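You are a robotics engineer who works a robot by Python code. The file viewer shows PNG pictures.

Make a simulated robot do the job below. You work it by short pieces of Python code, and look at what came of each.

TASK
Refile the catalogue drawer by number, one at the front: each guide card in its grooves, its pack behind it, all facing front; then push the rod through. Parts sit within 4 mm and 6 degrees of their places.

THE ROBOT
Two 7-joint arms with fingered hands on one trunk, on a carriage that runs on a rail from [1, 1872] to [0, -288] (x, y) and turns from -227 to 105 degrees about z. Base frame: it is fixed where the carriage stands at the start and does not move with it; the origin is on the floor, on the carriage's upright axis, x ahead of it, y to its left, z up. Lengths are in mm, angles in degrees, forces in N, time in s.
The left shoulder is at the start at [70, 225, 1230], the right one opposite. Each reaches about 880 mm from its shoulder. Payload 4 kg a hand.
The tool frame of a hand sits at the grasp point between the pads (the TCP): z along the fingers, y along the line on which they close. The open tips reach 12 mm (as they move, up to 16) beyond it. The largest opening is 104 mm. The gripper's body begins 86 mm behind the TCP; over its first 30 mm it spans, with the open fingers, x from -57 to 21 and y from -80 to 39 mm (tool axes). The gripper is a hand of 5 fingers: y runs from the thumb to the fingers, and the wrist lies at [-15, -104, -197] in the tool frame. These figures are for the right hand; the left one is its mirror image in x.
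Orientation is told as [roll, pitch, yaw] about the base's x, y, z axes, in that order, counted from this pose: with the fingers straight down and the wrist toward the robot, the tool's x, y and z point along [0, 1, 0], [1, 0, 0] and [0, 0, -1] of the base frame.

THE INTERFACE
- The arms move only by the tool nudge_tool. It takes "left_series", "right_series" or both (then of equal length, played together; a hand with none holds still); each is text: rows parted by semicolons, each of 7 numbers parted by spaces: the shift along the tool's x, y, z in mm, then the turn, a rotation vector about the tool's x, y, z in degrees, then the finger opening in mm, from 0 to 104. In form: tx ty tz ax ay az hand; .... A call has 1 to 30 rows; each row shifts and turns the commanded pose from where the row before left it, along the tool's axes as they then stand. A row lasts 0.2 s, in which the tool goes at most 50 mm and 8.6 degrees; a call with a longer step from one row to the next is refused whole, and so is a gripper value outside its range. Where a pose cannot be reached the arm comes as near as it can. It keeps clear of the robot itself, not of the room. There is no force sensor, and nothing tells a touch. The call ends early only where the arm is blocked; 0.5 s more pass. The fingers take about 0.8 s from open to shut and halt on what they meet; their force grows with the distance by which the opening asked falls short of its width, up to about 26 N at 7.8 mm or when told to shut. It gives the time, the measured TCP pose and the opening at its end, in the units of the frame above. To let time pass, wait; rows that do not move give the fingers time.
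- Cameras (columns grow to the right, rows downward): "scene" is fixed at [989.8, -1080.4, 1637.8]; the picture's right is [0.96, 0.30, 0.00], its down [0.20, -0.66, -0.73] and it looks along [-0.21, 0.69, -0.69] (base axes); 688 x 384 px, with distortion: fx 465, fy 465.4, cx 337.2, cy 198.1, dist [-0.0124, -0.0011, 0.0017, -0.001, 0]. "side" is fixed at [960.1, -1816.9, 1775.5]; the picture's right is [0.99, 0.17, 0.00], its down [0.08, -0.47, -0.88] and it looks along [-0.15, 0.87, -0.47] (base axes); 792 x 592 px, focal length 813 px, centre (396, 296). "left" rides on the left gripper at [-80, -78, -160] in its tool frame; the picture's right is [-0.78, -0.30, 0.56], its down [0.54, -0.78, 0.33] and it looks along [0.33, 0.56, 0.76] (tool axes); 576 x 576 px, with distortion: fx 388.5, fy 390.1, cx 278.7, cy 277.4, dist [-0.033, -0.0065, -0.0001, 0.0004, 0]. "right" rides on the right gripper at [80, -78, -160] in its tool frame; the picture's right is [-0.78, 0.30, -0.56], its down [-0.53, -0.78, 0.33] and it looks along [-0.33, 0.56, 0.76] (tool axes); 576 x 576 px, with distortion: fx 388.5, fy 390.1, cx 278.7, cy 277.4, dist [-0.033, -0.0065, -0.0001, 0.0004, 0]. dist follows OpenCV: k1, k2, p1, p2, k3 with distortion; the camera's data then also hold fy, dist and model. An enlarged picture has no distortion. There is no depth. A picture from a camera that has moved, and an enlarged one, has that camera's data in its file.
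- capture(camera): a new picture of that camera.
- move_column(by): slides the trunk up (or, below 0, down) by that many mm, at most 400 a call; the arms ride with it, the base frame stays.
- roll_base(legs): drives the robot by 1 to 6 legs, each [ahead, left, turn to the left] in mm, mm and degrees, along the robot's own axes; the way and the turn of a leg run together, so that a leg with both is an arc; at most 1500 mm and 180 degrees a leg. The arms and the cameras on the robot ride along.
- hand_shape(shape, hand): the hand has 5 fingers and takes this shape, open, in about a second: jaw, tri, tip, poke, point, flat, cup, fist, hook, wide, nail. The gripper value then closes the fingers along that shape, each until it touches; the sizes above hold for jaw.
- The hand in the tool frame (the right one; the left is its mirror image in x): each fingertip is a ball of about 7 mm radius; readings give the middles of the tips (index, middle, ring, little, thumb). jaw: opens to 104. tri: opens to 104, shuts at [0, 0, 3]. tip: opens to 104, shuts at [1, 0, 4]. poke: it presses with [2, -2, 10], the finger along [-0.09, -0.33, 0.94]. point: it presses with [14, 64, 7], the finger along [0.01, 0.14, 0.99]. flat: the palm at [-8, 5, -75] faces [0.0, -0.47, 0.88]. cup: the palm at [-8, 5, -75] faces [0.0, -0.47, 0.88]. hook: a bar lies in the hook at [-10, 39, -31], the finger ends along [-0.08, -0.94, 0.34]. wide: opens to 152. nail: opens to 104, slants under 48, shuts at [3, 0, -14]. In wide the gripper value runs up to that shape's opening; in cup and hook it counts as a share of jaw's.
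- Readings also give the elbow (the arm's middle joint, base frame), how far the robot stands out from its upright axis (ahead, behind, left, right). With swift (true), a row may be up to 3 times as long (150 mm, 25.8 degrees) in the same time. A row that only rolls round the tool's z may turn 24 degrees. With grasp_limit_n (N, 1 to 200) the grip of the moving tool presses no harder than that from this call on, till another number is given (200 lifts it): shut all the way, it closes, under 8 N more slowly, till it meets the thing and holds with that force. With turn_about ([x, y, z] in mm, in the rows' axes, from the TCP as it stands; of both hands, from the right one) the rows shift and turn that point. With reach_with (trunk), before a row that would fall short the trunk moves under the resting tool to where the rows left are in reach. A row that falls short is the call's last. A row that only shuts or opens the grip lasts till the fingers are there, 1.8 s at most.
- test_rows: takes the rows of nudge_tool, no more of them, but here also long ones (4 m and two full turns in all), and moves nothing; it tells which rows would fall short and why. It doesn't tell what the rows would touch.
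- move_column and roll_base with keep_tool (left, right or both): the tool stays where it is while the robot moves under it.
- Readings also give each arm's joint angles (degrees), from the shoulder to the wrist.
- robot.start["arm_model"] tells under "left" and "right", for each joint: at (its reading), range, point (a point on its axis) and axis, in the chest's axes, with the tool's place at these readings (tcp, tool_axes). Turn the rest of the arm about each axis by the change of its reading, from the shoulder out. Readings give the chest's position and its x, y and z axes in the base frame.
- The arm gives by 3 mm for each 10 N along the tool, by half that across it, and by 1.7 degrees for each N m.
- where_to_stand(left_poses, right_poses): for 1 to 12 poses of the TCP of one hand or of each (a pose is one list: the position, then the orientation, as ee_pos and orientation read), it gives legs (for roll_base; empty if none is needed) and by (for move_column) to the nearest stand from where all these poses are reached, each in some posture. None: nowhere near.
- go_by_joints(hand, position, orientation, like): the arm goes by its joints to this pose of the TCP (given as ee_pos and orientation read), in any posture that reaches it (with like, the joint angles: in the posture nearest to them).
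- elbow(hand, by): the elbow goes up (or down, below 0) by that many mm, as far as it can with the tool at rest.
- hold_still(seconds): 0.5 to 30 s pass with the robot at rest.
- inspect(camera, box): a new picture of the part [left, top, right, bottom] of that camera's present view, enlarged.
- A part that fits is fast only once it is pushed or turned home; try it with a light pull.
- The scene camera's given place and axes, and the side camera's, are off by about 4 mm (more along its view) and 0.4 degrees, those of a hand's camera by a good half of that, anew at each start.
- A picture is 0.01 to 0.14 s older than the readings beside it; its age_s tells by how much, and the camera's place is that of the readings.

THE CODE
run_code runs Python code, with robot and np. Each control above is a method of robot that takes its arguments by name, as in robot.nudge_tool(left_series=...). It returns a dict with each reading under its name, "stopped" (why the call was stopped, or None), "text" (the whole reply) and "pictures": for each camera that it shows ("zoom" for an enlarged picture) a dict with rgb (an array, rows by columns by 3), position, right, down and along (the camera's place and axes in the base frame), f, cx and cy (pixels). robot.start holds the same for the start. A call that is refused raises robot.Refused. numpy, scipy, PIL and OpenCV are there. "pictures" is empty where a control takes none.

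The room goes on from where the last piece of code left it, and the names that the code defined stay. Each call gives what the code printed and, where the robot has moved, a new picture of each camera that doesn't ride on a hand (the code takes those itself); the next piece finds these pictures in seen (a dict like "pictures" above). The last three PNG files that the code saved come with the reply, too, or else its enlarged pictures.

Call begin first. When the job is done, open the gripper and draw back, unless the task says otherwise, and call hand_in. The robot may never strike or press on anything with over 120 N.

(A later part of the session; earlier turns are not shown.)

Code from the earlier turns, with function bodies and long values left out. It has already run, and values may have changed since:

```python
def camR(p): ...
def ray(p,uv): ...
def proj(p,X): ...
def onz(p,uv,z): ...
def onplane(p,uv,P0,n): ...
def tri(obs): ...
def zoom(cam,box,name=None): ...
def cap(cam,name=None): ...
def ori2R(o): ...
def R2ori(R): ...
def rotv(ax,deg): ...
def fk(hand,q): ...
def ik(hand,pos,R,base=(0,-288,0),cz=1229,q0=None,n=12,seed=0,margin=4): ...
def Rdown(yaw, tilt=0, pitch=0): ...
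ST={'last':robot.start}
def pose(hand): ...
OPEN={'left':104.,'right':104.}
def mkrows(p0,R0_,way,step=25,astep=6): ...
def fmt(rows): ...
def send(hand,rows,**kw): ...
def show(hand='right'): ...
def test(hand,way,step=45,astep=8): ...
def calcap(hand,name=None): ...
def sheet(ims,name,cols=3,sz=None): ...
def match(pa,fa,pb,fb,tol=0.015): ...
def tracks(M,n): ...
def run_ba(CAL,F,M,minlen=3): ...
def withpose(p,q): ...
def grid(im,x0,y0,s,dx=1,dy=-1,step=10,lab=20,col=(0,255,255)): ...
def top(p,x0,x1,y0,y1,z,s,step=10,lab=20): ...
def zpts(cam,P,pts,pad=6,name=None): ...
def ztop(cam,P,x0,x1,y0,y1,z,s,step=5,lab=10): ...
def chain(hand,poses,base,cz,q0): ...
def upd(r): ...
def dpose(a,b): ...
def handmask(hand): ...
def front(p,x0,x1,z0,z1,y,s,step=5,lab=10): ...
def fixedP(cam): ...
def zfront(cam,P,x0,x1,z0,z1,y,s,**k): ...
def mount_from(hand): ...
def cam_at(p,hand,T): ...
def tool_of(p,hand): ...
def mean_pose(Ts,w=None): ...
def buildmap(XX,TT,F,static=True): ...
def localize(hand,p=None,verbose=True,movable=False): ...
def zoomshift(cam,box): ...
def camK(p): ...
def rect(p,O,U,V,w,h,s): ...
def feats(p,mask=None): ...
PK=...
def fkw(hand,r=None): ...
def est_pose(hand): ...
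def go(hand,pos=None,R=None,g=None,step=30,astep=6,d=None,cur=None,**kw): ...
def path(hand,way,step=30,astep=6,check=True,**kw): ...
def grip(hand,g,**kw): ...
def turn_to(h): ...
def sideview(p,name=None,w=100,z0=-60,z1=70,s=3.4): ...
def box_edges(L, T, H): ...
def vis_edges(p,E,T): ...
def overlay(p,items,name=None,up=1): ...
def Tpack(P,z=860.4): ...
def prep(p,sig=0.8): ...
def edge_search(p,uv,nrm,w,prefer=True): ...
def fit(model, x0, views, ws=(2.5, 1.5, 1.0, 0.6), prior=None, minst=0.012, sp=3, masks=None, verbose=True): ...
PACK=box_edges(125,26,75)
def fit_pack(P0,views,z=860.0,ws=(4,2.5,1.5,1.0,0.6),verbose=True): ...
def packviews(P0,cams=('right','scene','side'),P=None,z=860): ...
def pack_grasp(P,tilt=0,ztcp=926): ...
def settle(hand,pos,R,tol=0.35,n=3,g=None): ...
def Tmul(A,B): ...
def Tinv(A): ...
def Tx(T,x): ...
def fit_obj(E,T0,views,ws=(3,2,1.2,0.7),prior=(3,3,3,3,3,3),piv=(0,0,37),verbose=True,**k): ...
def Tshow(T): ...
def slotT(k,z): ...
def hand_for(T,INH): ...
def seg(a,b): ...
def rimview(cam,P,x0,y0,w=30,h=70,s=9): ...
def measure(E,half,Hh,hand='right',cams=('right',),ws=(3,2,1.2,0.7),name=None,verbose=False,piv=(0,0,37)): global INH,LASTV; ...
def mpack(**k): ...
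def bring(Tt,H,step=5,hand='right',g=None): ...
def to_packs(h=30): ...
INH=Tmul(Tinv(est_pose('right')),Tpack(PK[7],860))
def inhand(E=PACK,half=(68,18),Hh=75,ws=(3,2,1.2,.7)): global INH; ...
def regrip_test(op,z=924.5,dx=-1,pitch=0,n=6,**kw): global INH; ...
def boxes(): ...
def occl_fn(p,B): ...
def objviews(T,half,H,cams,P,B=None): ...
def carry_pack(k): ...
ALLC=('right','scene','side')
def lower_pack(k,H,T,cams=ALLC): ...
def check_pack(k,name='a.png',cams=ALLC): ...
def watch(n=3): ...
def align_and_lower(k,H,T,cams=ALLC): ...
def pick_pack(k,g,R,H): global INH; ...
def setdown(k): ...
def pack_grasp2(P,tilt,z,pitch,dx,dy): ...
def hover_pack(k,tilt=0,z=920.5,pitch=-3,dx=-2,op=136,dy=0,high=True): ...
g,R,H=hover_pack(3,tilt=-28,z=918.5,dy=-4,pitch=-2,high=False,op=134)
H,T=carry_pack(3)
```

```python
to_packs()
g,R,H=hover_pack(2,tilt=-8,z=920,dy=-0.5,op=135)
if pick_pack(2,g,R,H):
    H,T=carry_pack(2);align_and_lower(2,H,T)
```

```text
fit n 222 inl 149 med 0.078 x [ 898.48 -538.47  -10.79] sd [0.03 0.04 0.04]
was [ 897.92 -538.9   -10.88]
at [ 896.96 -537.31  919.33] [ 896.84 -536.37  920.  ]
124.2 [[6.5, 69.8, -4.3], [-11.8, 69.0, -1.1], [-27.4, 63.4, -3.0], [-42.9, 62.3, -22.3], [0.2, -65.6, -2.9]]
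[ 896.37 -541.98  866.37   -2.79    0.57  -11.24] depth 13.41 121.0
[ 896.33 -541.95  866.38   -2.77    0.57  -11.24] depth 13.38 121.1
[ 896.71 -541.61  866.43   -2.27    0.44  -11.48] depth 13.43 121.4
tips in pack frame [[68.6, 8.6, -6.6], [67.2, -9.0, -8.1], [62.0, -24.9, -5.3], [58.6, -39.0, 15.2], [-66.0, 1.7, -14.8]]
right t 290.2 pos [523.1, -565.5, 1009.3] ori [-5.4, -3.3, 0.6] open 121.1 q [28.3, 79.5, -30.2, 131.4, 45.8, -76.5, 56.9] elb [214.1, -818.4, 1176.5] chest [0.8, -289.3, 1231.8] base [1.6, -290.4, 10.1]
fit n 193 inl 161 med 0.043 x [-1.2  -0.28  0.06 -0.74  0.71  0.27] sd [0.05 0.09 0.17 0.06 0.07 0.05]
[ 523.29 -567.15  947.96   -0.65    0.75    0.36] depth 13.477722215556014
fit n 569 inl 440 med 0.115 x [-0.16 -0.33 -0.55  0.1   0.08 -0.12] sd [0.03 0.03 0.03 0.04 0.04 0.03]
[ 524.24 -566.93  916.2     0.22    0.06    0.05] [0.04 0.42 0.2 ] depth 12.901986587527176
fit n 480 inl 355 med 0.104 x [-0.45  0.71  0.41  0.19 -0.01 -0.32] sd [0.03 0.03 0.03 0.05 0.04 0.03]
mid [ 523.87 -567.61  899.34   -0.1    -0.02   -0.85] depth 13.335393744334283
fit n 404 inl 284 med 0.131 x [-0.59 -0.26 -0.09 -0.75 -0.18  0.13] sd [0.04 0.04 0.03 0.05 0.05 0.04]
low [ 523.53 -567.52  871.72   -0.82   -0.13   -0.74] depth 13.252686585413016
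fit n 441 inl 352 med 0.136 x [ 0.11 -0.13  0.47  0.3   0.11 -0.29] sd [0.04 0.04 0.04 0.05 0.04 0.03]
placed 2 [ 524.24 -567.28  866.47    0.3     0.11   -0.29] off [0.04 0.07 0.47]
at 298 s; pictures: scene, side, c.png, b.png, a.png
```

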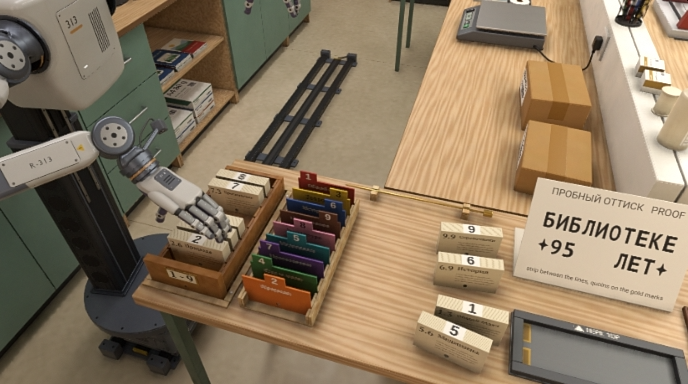

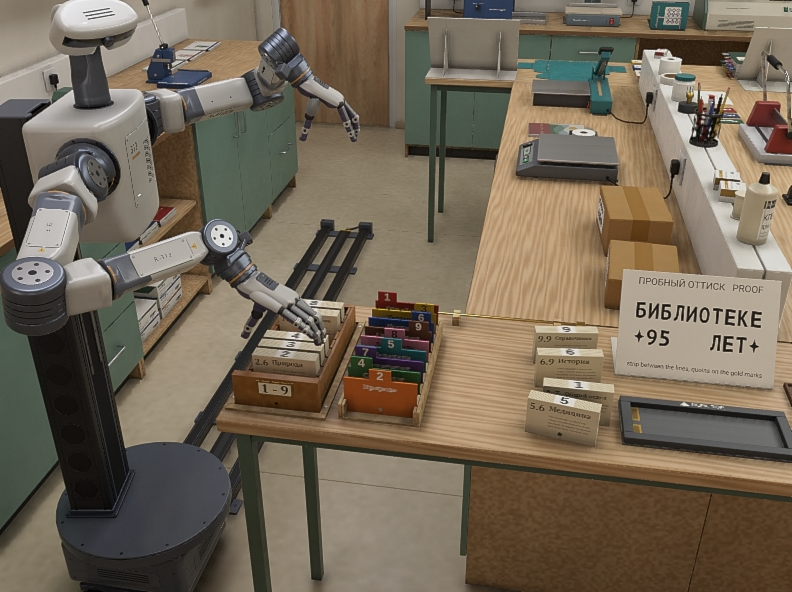

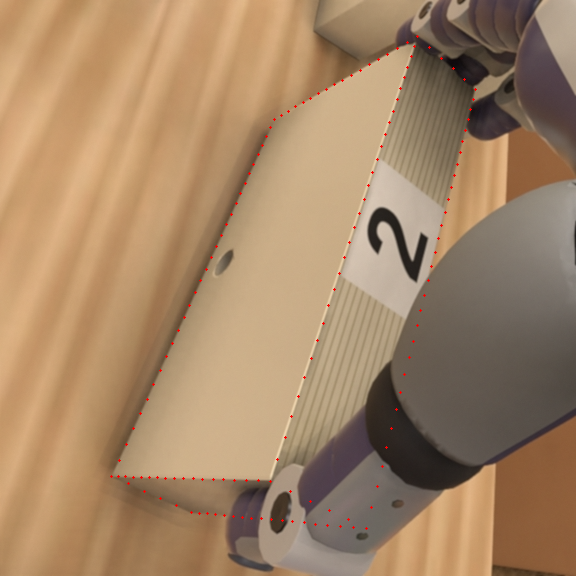

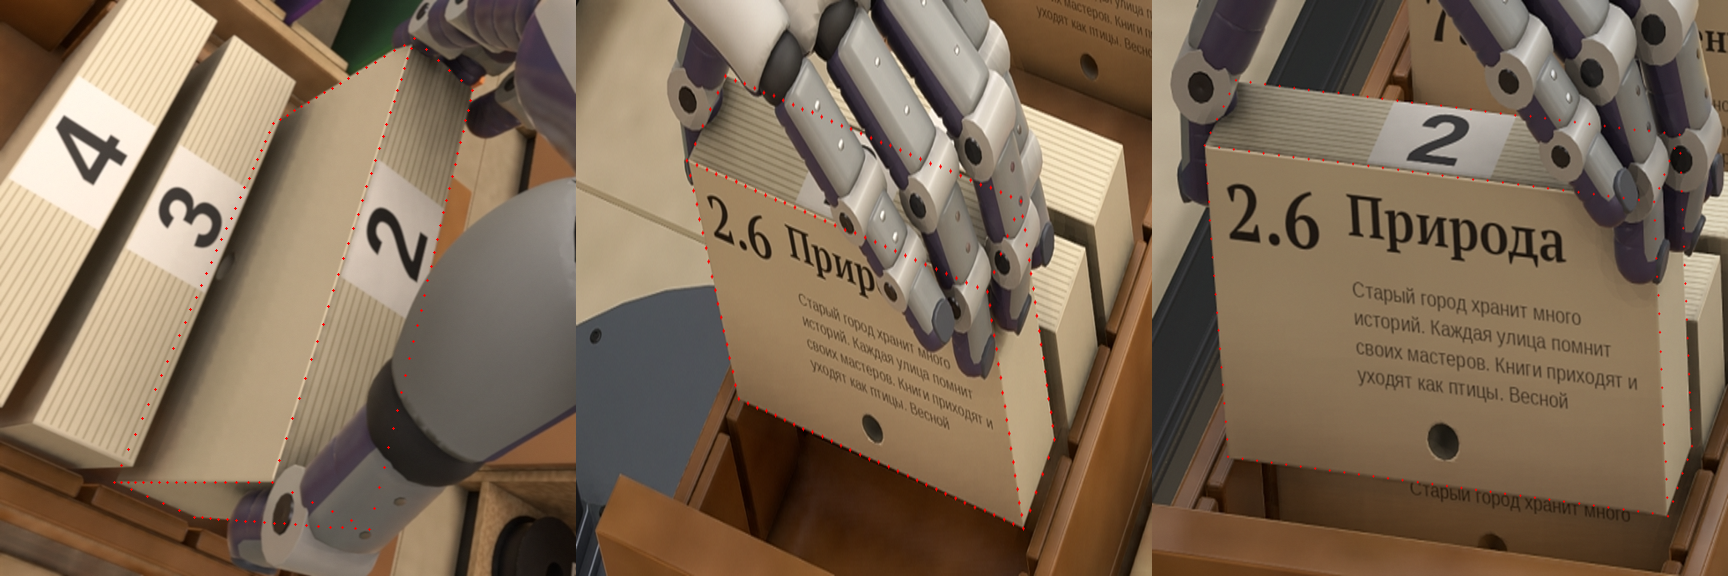

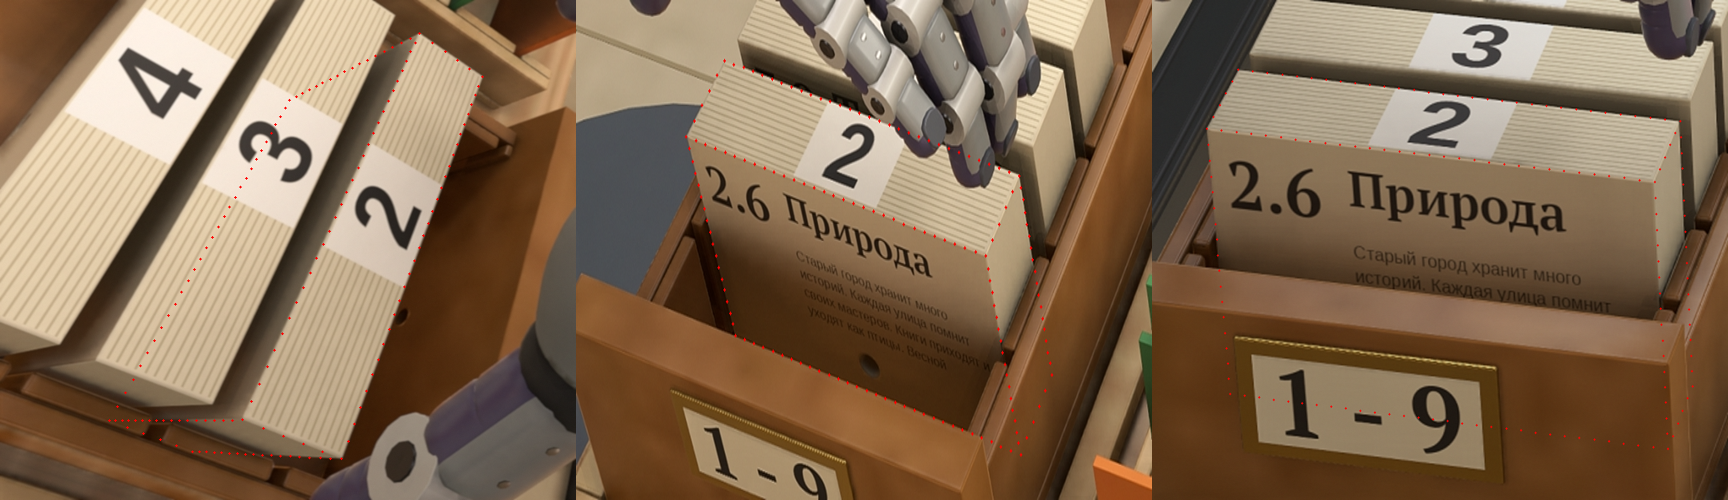

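```python
def side_grasp(P,s=20,tilt=50,z=915):
    x,y,a=P;Rz=rotv([0,0,1],a);return np.array([x,y,z])+Rz@[-62.5+s,0,0],Rdown(-90+a,tilt)
for k in (9,6,1,5):
    for tilt in (45,55,65):
        g,R=side_grasp(PK[k],20,tilt);w=g+R@[-15,-104,-197]
        print(k,tilt,g.round(0),w.round(0),[round(np.linalg.norm(w-(np.array([0,-288,1100])+rotv([0,0,1],h)@[70,-225,0]))) for h in (50,60,70,80)])
p,R=est_pose('right')
path('right',[((p[0],p[1],1080),R,135,25),((600,-640,1100),Rdown(-10),135,35)])
r=upd(robot.hand_shape(shape='jaw',hand='right'));OPEN['right']=104
for op in (50,36,26,15,8,3):
    r=grip('right',op);print(op,r['right_opening'],r['right_fingertips'])
grip('right',40);turn_to(60);show();show('left')
print(test('right',[((850,-430,1100),Rdown(-45,25),40),((900,-430,1050),Rdown(-83,55),40)]))
```

```text
9 45 [1009. -378.  915.] [ 846. -297. 1044.] [636, 620, 613, 616]
9 55 [1009. -378.  915.] [ 826. -300. 1016.] [619, 603, 596, 600]
9 65 [1009. -378.  915.] [ 811. -302.  985.] [610, 594, 587, 590]
6 45 [1016. -462.  915.] [ 854. -377. 1044.] [639, 628, 626, 634]
6 55 [1016. -462.  915.] [ 834. -380. 1016.] [622, 611, 610, 618]
6 65 [1016. -462.  915.] [ 819. -381.  985.] [613, 602, 601, 609]
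1 45 [1029. -566.  915.] [ 880. -461. 1044.] [670, 663, 667, 679]
1 55 [1029. -566.  915.] [ 860. -461. 1016.] [653, 647, 650, 663]
1 65 [1029. -566.  915.] [ 845. -461.  985.] [643, 637, 641, 654]
5 45 [1005. -612.  915.] [ 876. -483. 1044.] [669, 664, 669, 683]
5 55 [1005. -612.  915.] [ 856. -479. 1016.] [652, 647, 652, 666]
5 65 [1005. -612.  915.] [ 842. -476.  985.] [642, 638, 642, 656]
50 49.4 [[5.6, 31.1, 4.3], [-10.0, 32.3, 3.6], [-26.5, 32.8, -0.6], [-42.8, 34.7, -11.8], [-0.5, -33.1, 3.6]]
36 35.6 [[6.4, 24.6, 3.9], [-11.1, 24.1, 4.4], [-27.3, 25.7, 0.9], [-42.8, 27.7, -12.2], [-0.7, -26.0, 3.2]]
26 25.8 [[6.1, 19.4, 4.0], [-11.3, 19.5, 3.9], [-26.3, 20.7, 1.0], [-43.2, 23.1, -12.3], [1.4, -17.8, 3.3]]
15 14.1 [[6.1, 11.9, 3.1], [-11.3, 13.6, 3.6], [-27.1, 15.4, 0.5], [-43.3, 16.5, -12.0], [-0.6, -9.0, 1.5]]
8 8.4 [[5.6, 9.4, 2.5], [-10.9, 9.7, 3.3], [-27.5, 10.6, 0.6], [-42.6, 14.0, -11.8], [1.1, -10.4, 2.8]]
3 4.6 [[6.1, 8.2, 3.2], [-10.6, 6.8, 3.0], [-27.5, 8.6, 0.1], [-42.7, 10.9, -11.5], [0.1, -0.4, -0.2]]
right t 311.6 pos [655.2, -57.5, 1099.5] ori [0.0, 0.1, 39.9] open 40.2 q [44.0, 72.7, -23.4, 108.9, 58.5, -87.7, 42.3] elb [552.8, -426.6, 1166.4] chest [0.2, -287.5, 1231.3] base [-0.9, -288.8, 59.5]
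left t 311.6 pos [118.3, 246.2, 1200.1] ori [-0.2, -0.1, 59.8] open 103.7 q [89.8, 43.6, -58.5, 115.4, 67.7, -104.1, 61.7] elb [-220.5, 218.7, 1241.1] chest [0.2, -287.5, 1231.3] base [-0.9, -288.8, 59.5]
every row is in reach
right fingertips at the last pose, as now bent (base frame): [[911.0, -457.0, 1050.0], [900.0, -458.0, 1037.0], [888.0, -459.0, 1025.0], [870.0, -463.0, 1019.0], [899.0, -401.0, 1046.0]]
at 312 s; pictures: scene, side
```

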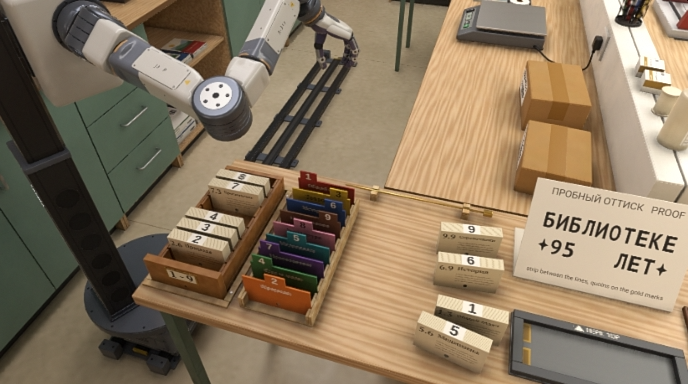

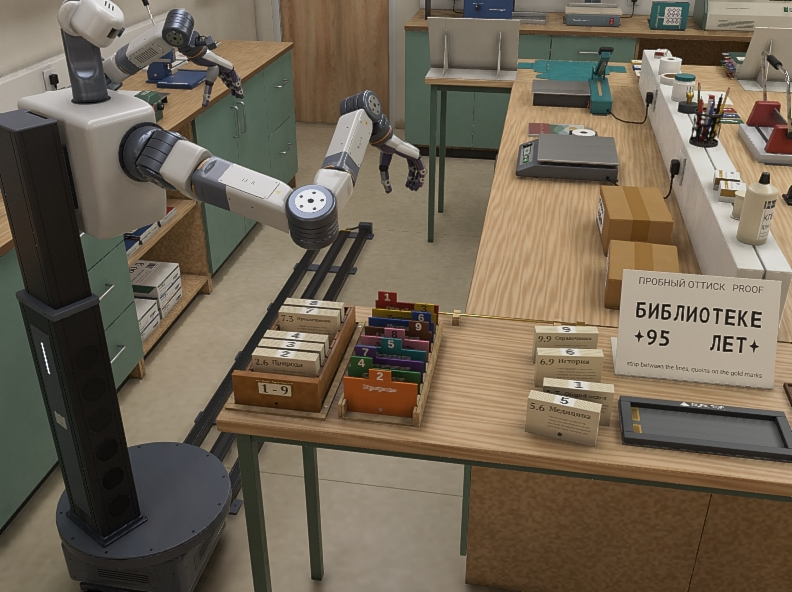

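```python
path('right',[((850,-400,1110),Rdown(-45,25),40),((930,-390,1070),Rdown(-82,52),40)],step=40,astep=7);show()
print(test('right',[(side_grasp(PK[9],20,52)[0]+[-50,-8,30],Rdown(-81.4,52),40),(side_grasp(PK[9],20,52)[0],Rdown(-81.4,52),40)]))
cap('right','a.png');
```

```text
right t 316.8 pos [929.5, -391.2, 1069.3] ori [51.9, -0.1, -82.2] open 40.2 q [38.4, 96.8, -54.3, 81.4, 35.1, -75.2, 163.4] elb [520.1, -516.1, 1256.9] chest [-0.8, -287.8, 1231.1] base [-0.9, -288.8, 59.6]
every row is in reach
right fingertips at the last pose, as now bent (base frame): [[1021.0, -402.0, 916.0], [1010.0, -404.0, 903.0], [998.0, -406.0, 893.0], [979.0, -411.0, 887.0], [1008.0, -347.0, 912.0]]
at 317 s; pictures: scene, side, a.png
```

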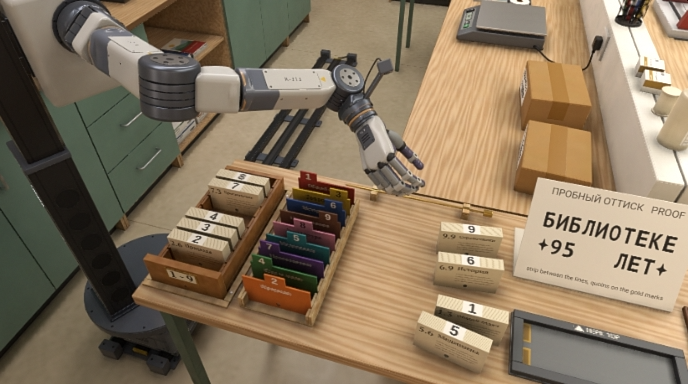

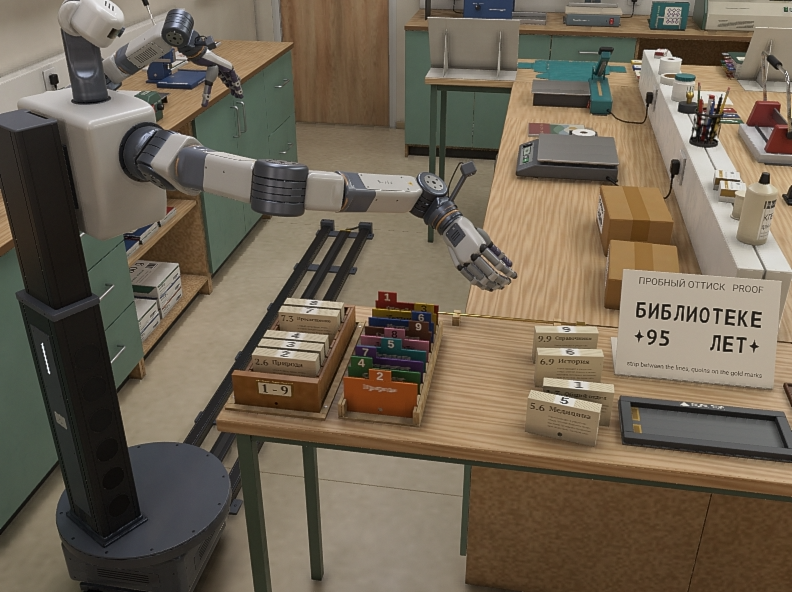

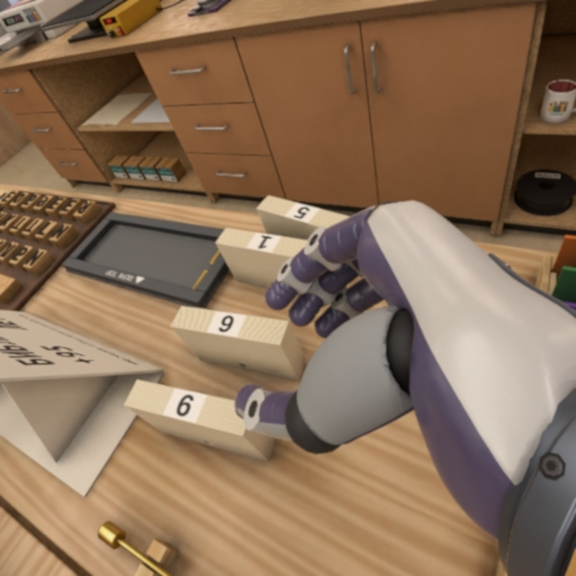

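```python
k=9;g,R=side_grasp(PK[k],27,52);ax=rotv([0,0,1],PK[k][2])@[1,0,0]
path('right',[(g-ax*60+[0,0,70],R,42,25),(g-ax*55+[0,0,10],R,42,15)]);show()
P=localize('right');H=tool_of(P,'right');print(H[0],g-ax*55)
V=packviews(PK[k],('right','scene'),P);x=fit_pack(PK[k],V,ws=(2,1,.6));print(PK[k])
path('right',[(g,R,42,10)]);show()
cap('right','a.png');zoom('scene',[330,150,530,280],'b.png');zoom('side',[400,230,620,400],'c.png');
```

```text
right t 319.2 pos [962.8, -383.0, 922.7] ori [51.8, 0.0, -81.1] open 42.0 q [32.5, 79.8, -57.8, 61.0, 26.1, -62.8, 170.5] elb [542.1, -465.6, 1171.5] chest [-0.7, -287.8, 1231.1] base [-0.9, -288.8, 59.6]
loc n 28 inl 11 d [-0.72  0.31  0.06 -0.01  0.03 -0.06] sd [0.35 0.35 0.48 0.06 0.05 0.03]
[ 961.49 -383.4   923.3 ] [ 962.01 -384.71  915.  ]
fit n 417 inl 231 med 0.227 x [1051.51 -370.72    8.43] sd [0.03 0.03 0.04]
(np.float64(1051.4950378171384), np.float64(-371.15917842692267), np.float64(8.609143659553194))
right t 320.8 pos [1015.8, -375.9, 916.5] ori [52.2, 0.3, -81.6] open 42.0 q [44.3, 65.9, -55.3, 33.5, 20.5, -53.0, 157.1] elb [551.9, -395.3, 1127.9] chest [-0.6, -287.7, 1231.1] base [-0.9, -288.8, 59.6]
at 321 s; pictures: scene, side, a.png, b.png, c.png
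```

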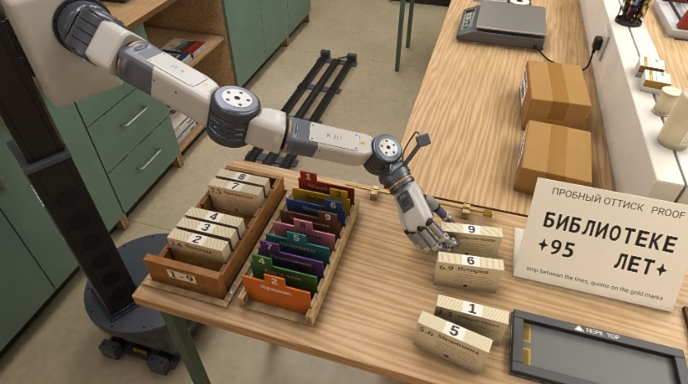

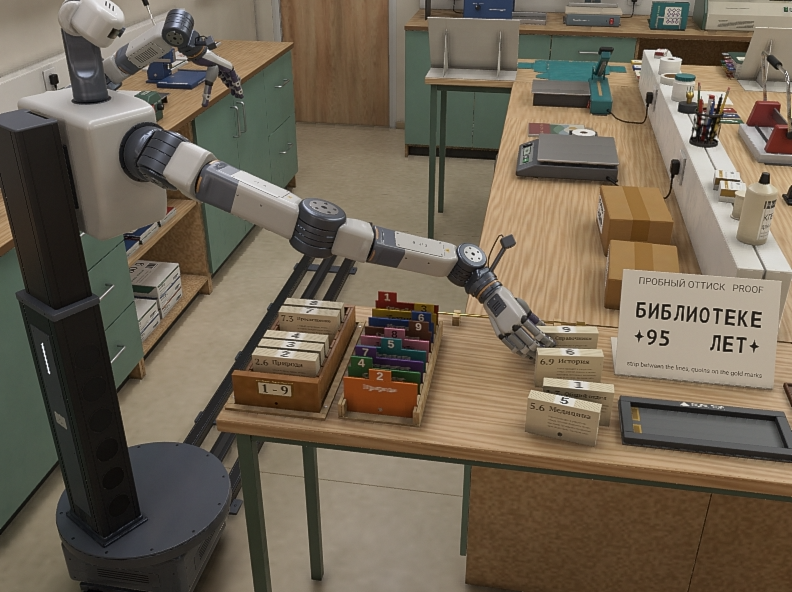

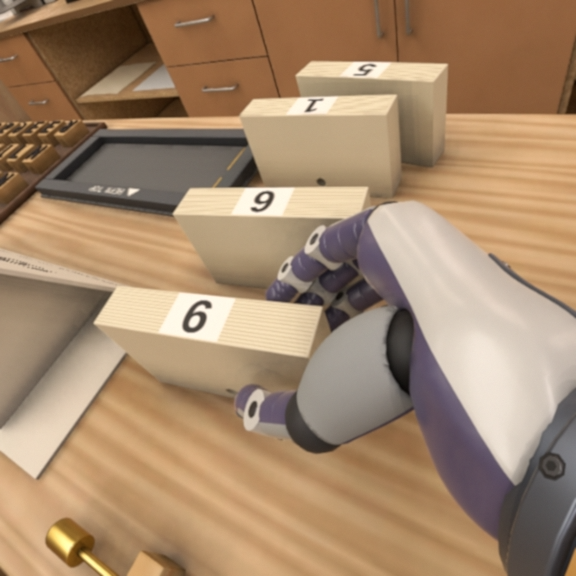

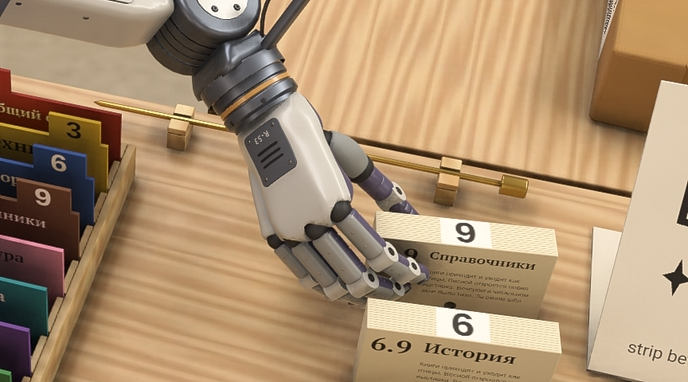

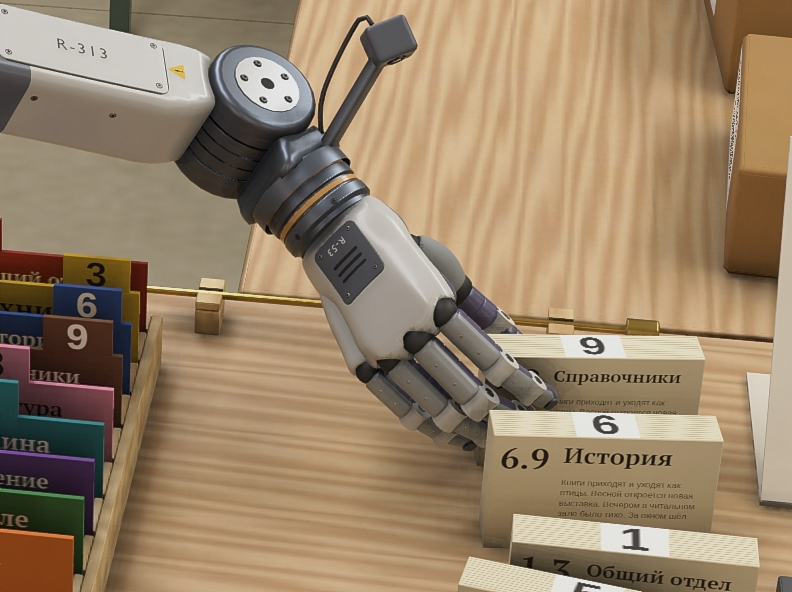

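```python
r=grip('right',0);print(r['right_opening'],r['right_fingertips'])
p,R=est_pose('right')
path('right',[(p+[0,0,1],R,0,5),(p-ax*76+[0,0,1],R,0,10)]);show()
grip('right',44)
p,R=est_pose('right')
path('right',[(p+[-5,0,60],R,44,15),(p+[0,0,110],R,44,25)]);show()
c=np.array(PK[9][:2])-ax[:2]*76
V=packviews((c[0],c[1],PK[9][2]),('scene','side'));x=fit_pack((c[0],c[1],PK[9][2]),V,ws=(5,4,3,2,1,.6))
sheet([overlay(v,[(PACK,Tpack(x,860),(255,0,0,255))]) for v in V],'a.png',2,(688,450))
```

```text
24.1 [[5.6, 18.5, 4.5], [-11.1, 17.7, 4.1], [-27.7, 17.8, -0.1], [-43.6, 14.0, -12.9], [0.0, -19.0, 2.5]]
right t 324.5 pos [942.2, -389.0, 916.1] ori [52.3, 0.2, -81.7] open 19.3 q [13.0, 80.8, -37.9, 67.5, 23.2, -66.2, 173.0] elb [531.5, -483.0, 1163.9] chest [-0.2, -288.6, 1229.7] base [-0.9, -288.8, 59.6]
right t 327.9 pos [941.5, -387.5, 1026.8] ori [52.2, 0.3, -81.7] open 44.3 q [13.6, 93.6, -34.9, 76.6, 34.1, -70.7, 167.5] elb [531.1, -497.9, 1244.7] chest [-0.3, -288.6, 1229.8] base [-0.9, -288.8, 59.6]
fit n 379 inl 281 med 0.105 x [ 977.27 -382.78    5.16] sd [0.03 0.03 0.05]
at 328 s; pictures: scene, side, a.png
```

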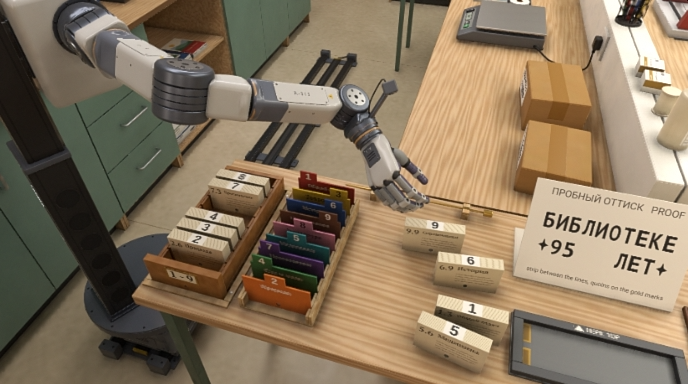

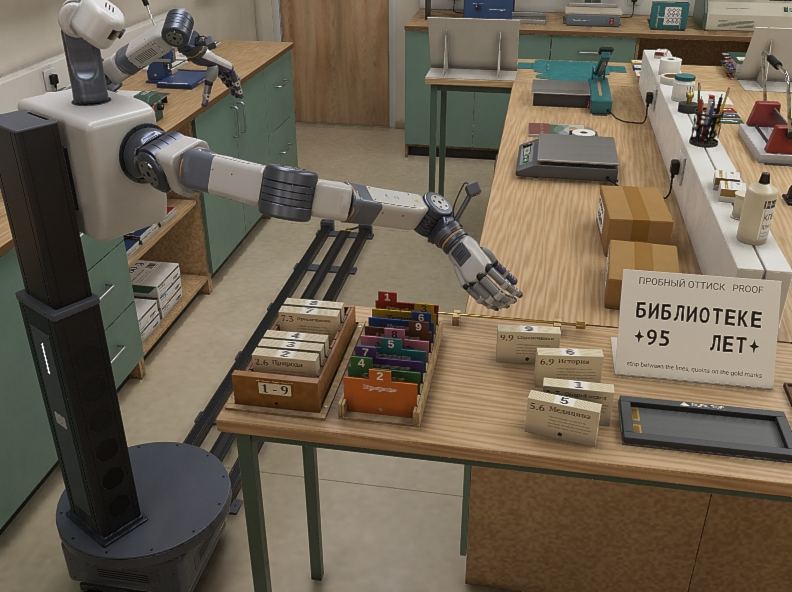

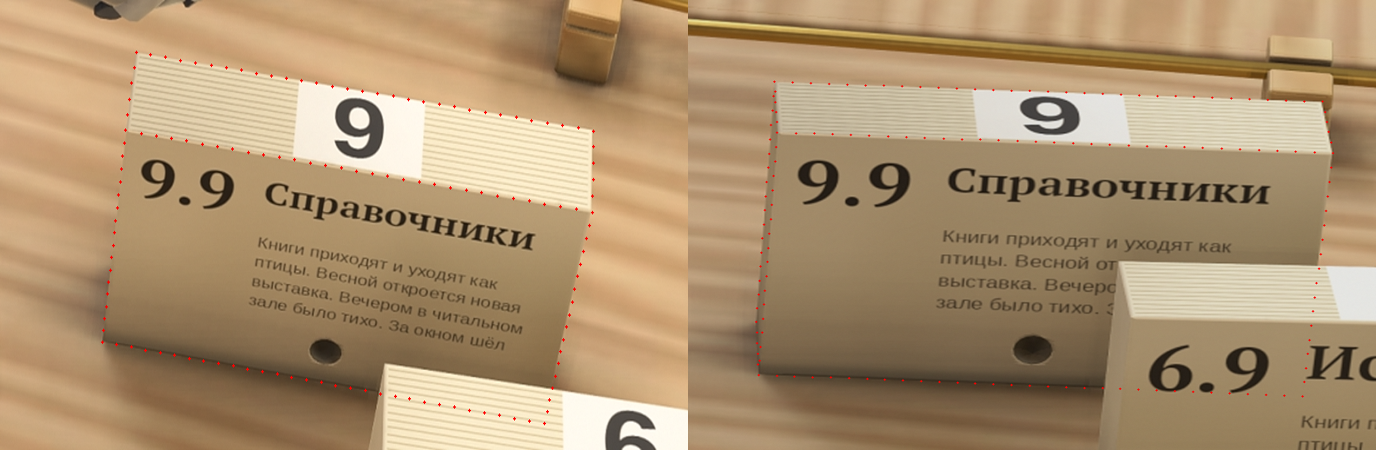

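```python
PK[9]=tuple(x)
def to_end_mode(tilt=-28):
    path('right',[((880,-390,1100),Rdown(-45,10),44),((880,-390,1090),Rdown(0,tilt),44)],step=40,astep=7)
    upd(robot.hand_shape(shape='wide',hand='right'));grip('right',134)
to_end_mode();show()
g,R=pack_grasp2(PK[9],-28,918.5,-2,-2,-2.5)
print(test('right',[((g[0],g[1],1050),R,134),(g,R,134)]))
```

```text
right t 334.2 pos [879.2, -390.1, 1090.2] ori [-28.2, -0.1, 0.1] open 131.5 q [-2.7, 113.0, -23.2, 75.3, 72.1, -62.6, 45.7] elb [514.6, -480.5, 1353.8] chest [-0.8, -287.1, 1231.5] base [-0.9, -288.8, 59.6]
every row is in reach
right fingertips at the last pose, as now bent (base frame): [[1040.0, -372.0, 921.0], [1044.0, -387.0, 929.0], [1051.0, -397.0, 942.0], [1045.0, -403.0, 966.0], [914.0, -389.0, 916.0]]
at 334 s; pictures: scene, side
```

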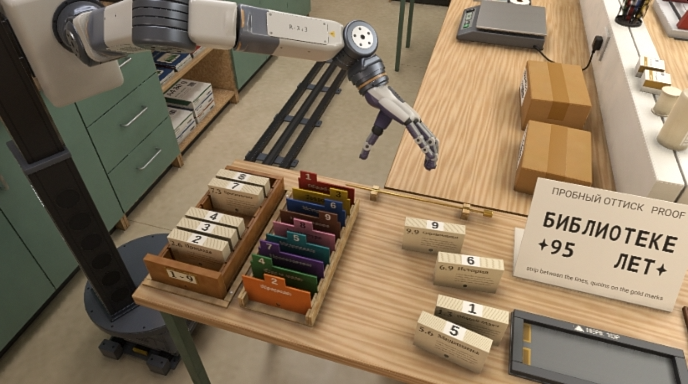

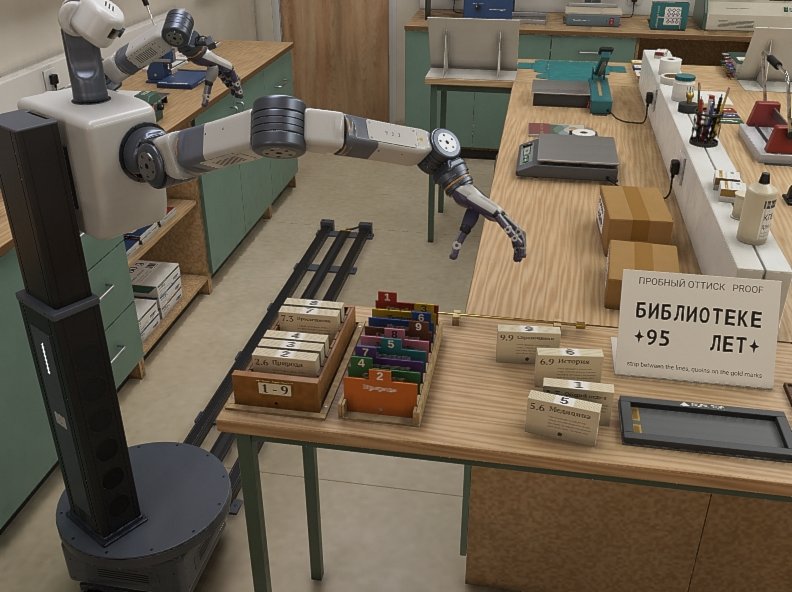

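```python
r=grip('right',142);r=grip('right',134);print(r['right_opening'],r['right_fingertips'])
g,R,H=hover_pack(9,tilt=-29,z=918.5,dy=-2.5,pitch=-2,op=134)
print(pick_pack(9,g,R,H));show()
```

```text
133.7 [[6.0, 70.8, -6.0], [-11.4, 72.9, -4.3], [-26.9, 74.9, -10.1], [-44.6, 70.6, -30.5], [-0.4, -70.9, -5.3]]
fit n 221 inl 146 med 0.093 x [ 977.9  -382.24    5.44] sd [0.03 0.04 0.05]
was [ 977.27 -382.78    5.16]
at [ 976.92 -383.31  919.69] [ 976.06 -384.01  918.5 ]
130.6 [[6.4, 72.8, -6.8], [-10.6, 71.4, -2.9], [-26.7, 68.1, -4.7], [-44.7, 64.6, -25.1], [-0.1, -70.9, -5.3]]
[ 979.03 -383.59  865.62   -0.49   -0.08    4.03] depth 13.46 124.5
[ 978.72 -383.42  865.62   -0.33    0.14    4.12] depth 13.4 123.4
[ 979.16 -383.27  865.6    -0.24    0.04    4.2 ] depth 13.42 123.2
tips in pack frame [[68.0, 8.9, -9.7], [66.6, -8.5, -5.1], [62.3, -23.6, 4.2], [59.5, -26.0, 28.5], [-66.8, -0.4, -14.3]]
True
right t 345.3 pos [977.2, -384.4, 927.5] ori [-29.3, -1.9, 5.2] open 123.2 q [41.5, 63.4, -17.8, 33.2, 18.9, -55.9, 15.6] elb [547.3, -388.2, 1128.8] chest [1.8, -288.1, 1234.1] base [-0.9, -288.8, 59.6]
at 345 s; pictures: scene, side, a.png, c.png
```

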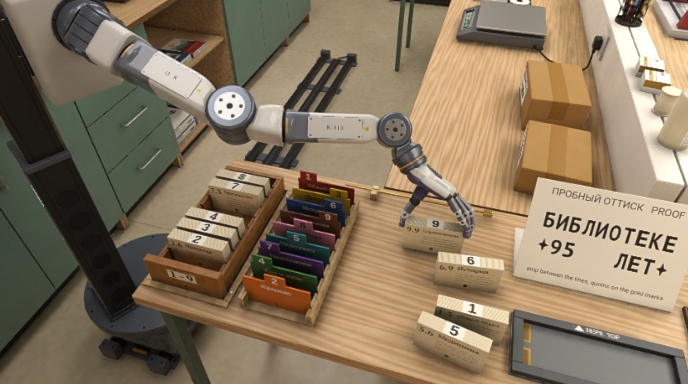

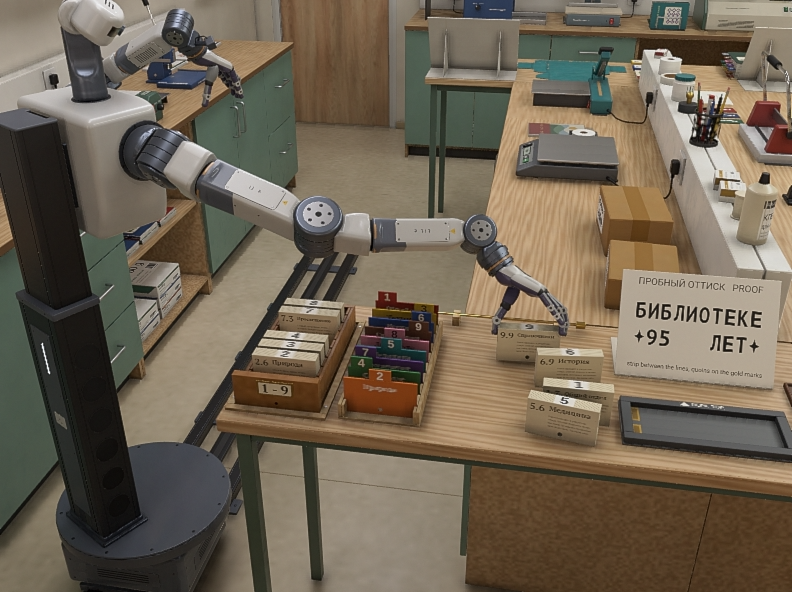

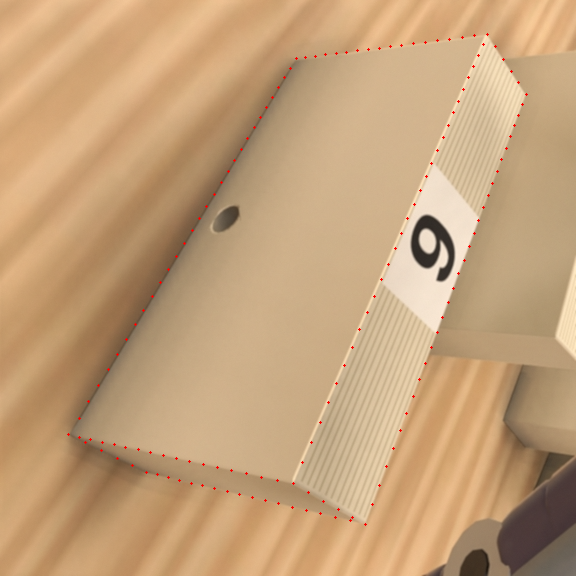

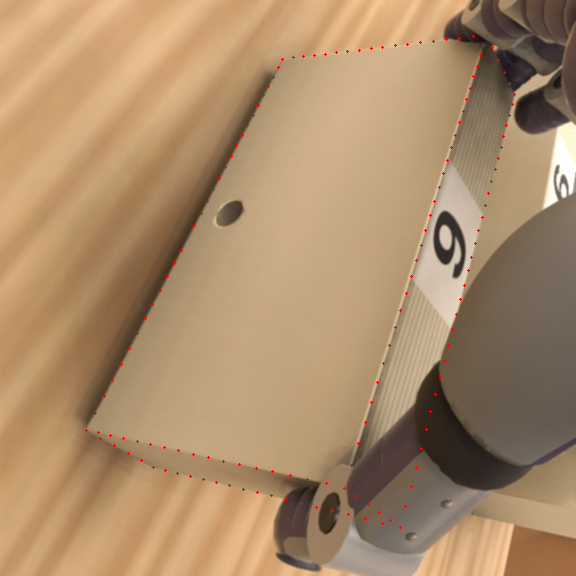

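```python
for h in (0,10,20,30):
  for cz in (1230,1330):
    ps=[hand_for((np.array([760,-380,985.]),np.eye(3)),INH),hand_for(slotT(9,985),INH),hand_for(slotT(9,866),INH)]
    print(h,cz,[(float(o[0]),o[1].astype(int).tolist()) for o in chain('right',ps,(0,-288,h),cz,[50,60,-50,90,30,-80,50])])
```

```text
0 1230 [(0.0, [87, 4, -85, 51, 38, -82, 39]), (0.0, [98, 12, -99, 106, 55, -107, 79]), (0.0, [80, 12, -101, 102, 37, -105, 80])]
0 1330 [(0.0, [78, 2, -85, 46, 31, -75, 43]), (0.0, [78, 13, -96, 103, 36, -109, 76]), (0.0, [62, 11, -97, 92, 20, -101, 75])]
10 1230 [(0.0, [83, 22, -78, 67, 33, -90, 41]), (0.0, [98, 25, -100, 115, 57, -111, 84]), (0.0, [81, 24, -103, 110, 40, -108, 86])]
10 1330 [(0.0, [76, 20, -83, 63, 30, -82, 47]), (0.0, [81, 25, -99, 111, 40, -111, 84]), (0.0, [64, 23, -99, 101, 23, -104, 83])]
20 1230 [(0.0, [71, 35, -60, 80, 23, -99, 37]), (0.0, [104, 37, -107, 123, 61, -111, 91]), (0.0, [85, 36, -108, 119, 43, -109, 94])]
20 1330 [(0.0, [69, 36, -73, 76, 25, -88, 48]), (0.0, [85, 37, -105, 120, 44, -111, 92]), (0.0, [63, 35, -99, 109, 24, -107, 89])]
30 1230 [(0.0, [57, 47, -41, 90, 17, -105, 32]), (0.0, [111, 49, -115, 131, 64, -111, 96]), (0.0, [92, 47, -118, 126, 47, -107, 103])]
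30 1330 [(0.0, [51, 48, -50, 87, 17, -94, 43]), (0.0, [89, 49, -111, 128, 46, -111, 99]), (0.0, [71, 45, -112, 116, 32, -104, 102])]
at 345 s; pictures: none, as the robot has not moved
```

```python
def heading():
    A=np.array(ST['last']['chest axes']).T; return np.degrees(np.arctan2(A[1,0],A[0,0]))
def turn_keep(h):
    r=upd(robot.roll_base(legs=[[0,0,float(h-heading())]],keep_tool='right'))
    if r['stopped']: print('BASE',r['stopped'])
def carry_far(k,h=5):
    T,H,V=inhand()
    A=hand_for((np.array([T[0][0],T[0][1],980]),T[1]),INH);Hm=hand_for((np.array([745,-410,980.]),np.eye(3)),INH)
    path('right',[(A[0],A[1],0,20),(Hm[0],Hm[1],0,35)]);show()
    turn_keep(h);show()
    Hh=hand_for(slotT(k,980),INH);Hl=hand_for(slotT(k,948),INH)
    print(test('right',[(Hh[0],Hh[1],0),(hand_for(slotT(k,866),INH)[0],Hh[1],0)])[:300])
    path('right',[(Hh[0],Hh[1],0,35),(Hl[0],Hl[1],0,15)]);show()
    H,T=mpack(name='a.png');print(Tshow(T),'depth',T[0][2]+75-H[0][2]);return H,T
H,T=carry_far(9)
```

```text
right t 348.4 pos [742.1, -411.3, 1039.4] ori [-28.8, -2.0, 1.2] open 123.2 q [26.1, 121.3, -56.3, 112.6, 55.7, -65.2, 71.9] elb [454.5, -541.5, 1383.8] chest [0.9, -288.1, 1233.8] base [-0.9, -288.8, 59.6]
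right t 350.9 pos [742.9, -409.3, 1039.8] ori [-29.1, -2.1, 1.2] open 122.9 q [18.3, 93.1, -23.8, 107.7, 43.9, -89.4, 56.5] elb [475.4, -608.6, 1248.7] chest [0.8, -287.9, 1233.8] base [-0.3, -289.4, 47.4]
every row is in reach
right fingertips at the last pose, as now bent (base frame): [[591.0, -322.0, 931.0], [590.0, -338.0, 936.0], [586.0, -352.0, 945.0], [583.0, -356.0, 970.0], [456.0, -330.0, 928.0]]
right t 354.4 pos [523.9, -330.9, 1008.9] ori [-29.2, -2.1, 1.2] open 122.1 q [-34.2, 123.8, 12.2, 143.5, 62.5, -94.5, 113.1] elb [505.9, -485.4, 1378.9] chest [0.3, -288.1, 1233.4] base [-0.3, -289.4, 47.4]
fit n 200 inl 182 med 0.051 x [-1.06  0.73 -0.04  0.49  0.11 -0.64] sd [0.04 0.11 0.1  0.08 0.06 0.07]
[ 523.97 -329.59  948.05    0.35    0.09   -0.61] depth 13.362202621553024
at 354 s; pictures: scene, side, a.png
```

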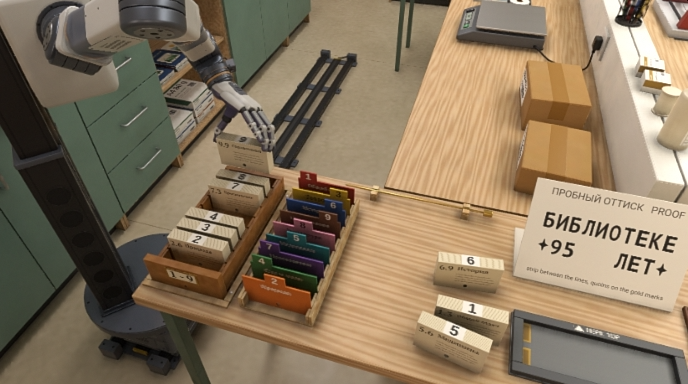

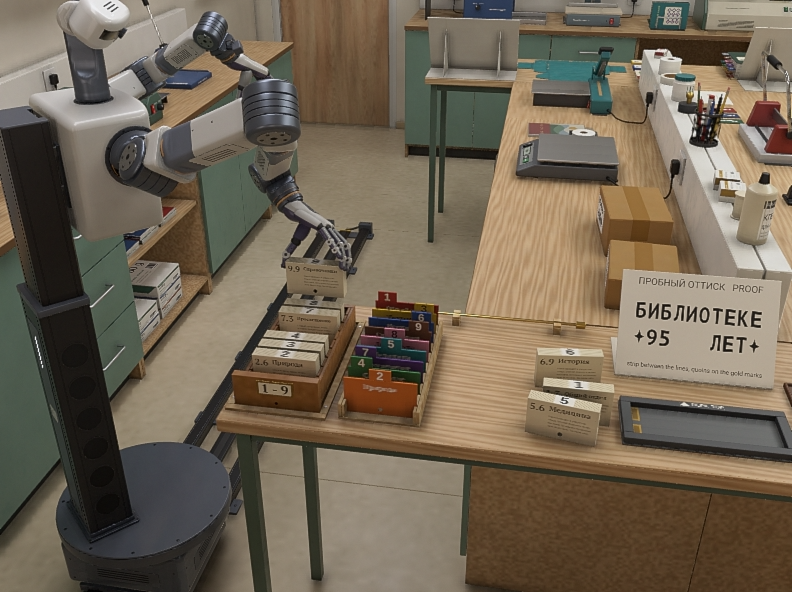

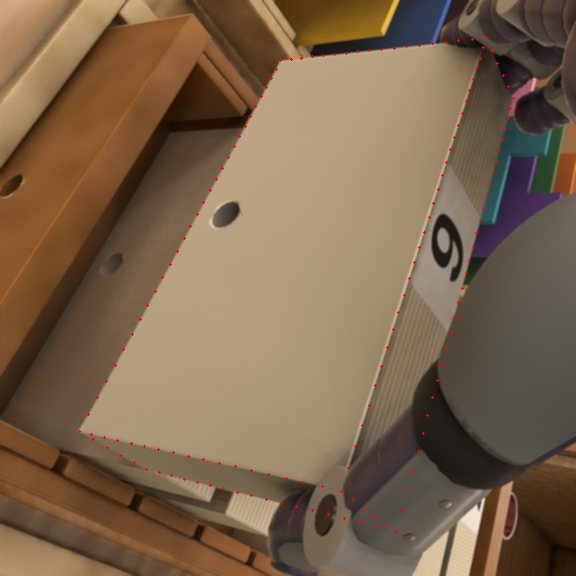

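```python
def lower_pack(k,H,T,cams=ALLC,zrel=865.8):
    bring(slotT(k,T[0][2]-1),H)
    go('right',d=(0,0,-(T[0][2]-1-900)),step=4)
    H,T=mpack(cams=cams,ws=(3,2,1.2,.7));print('mid',Tshow(T),'depth',T[0][2]+75-H[0][2])
    if T[0][2]>904 or abs(Tshow(T)[4])>2: print('not entered');return False
    go('right',d=(0,0,-(T[0][2]-873)),step=7)
    H,T=mpack(cams=cams,name='b.png');print('low',Tshow(T),'depth',T[0][2]+75-H[0][2])
    e=slotT(k,zrel)[0]-T[0]
    go('right',d=(0,e[1]+np.radians(Tshow(T)[3])*10,e[2]),step=2.5)
    grip('right',135);go('right',d=(0,0,45),step=12)
    return True
def align_and_lower(k,H,T,cams=ALLC,zrel=865.8):
    for i in range(3):
        bring(slotT(k,916),H,step=8);H,T=mpack(name='b.png',cams=cams);s=Tshow(T);e=T[0]-slotT(k,916)[0];print(s,e,'depth',T[0][2]+75-H[0][2])
        if abs(e[0])<0.8 and abs(e[1])<1.2 and np.abs(s[3:]).max()<0.8: break
    else: print('not aligned');return
    if lower_pack(k,H,T,cams,zrel): check_pack(k,cams=cams)
align_and_lower(9,H,T,zrel=867.2);check_pack(8,'c.png');show()
```

```text
fit n 541 inl 396 med 0.14 x [-0.23 -0.33  0.1   0.03  0.29 -0.12] sd [0.03 0.04 0.02 0.05 0.03 0.04]
[ 523.51 -330.45  916.9     0.25    0.35   -0.23] [-0.69 -0.45  0.9 ] depth 13.462992011461552
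fit n 448 inl 340 med 0.11 x [ 0.33 -0.9  -0.48 -0.15 -0.02  0.24] sd [0.03 0.07 0.02 0.09 0.03 0.04]
mid [ 523.77 -331.13  899.85   -0.32    0.23   -0.  ] depth 12.977967908429378
fit n 365 inl 261 med 0.146 x [ 0.31  0.11 -0.28  0.6  -0.25  0.25] sd [0.04 0.09 0.03 0.11 0.04 0.05]
low [ 523.44 -330.28  872.24    0.31   -0.07    0.21] depth 12.694199764577093
fit n 376 inl 325 med 0.108 x [-0.25  1.86  0.43  0.43 -0.04 -0.61] sd [0.04 0.08 0.03 0.11 0.04 0.05]
placed 9 [ 523.97 -327.86  866.43    0.43   -0.04   -0.61] off [-0.23  2.14  0.43]
fit n 371 inl 309 med 0.118 x [ 0.18 -0.36  0.3   0.15 -0.13 -0.12] sd [0.03 0.09 0.03 0.12 0.04 0.05]
placed 8 [ 524.86 -363.81  866.3     0.15   -0.13   -0.12] off [ 0.66 -0.16  0.3 ]
right t 362.4 pos [521.8, -331.4, 974.0] ori [-29.6, -2.2, 1.6] open 133.5 q [-44.3, 125.9, 13.4, 141.9, 57.4, -92.7, 118.8] elb [519.8, -459.7, 1366.3] chest [-0.5, -287.6, 1234.4] base [-0.3, -289.4, 47.4]
at 362 s; pictures: scene, side, b.png, a.png, c.png
```

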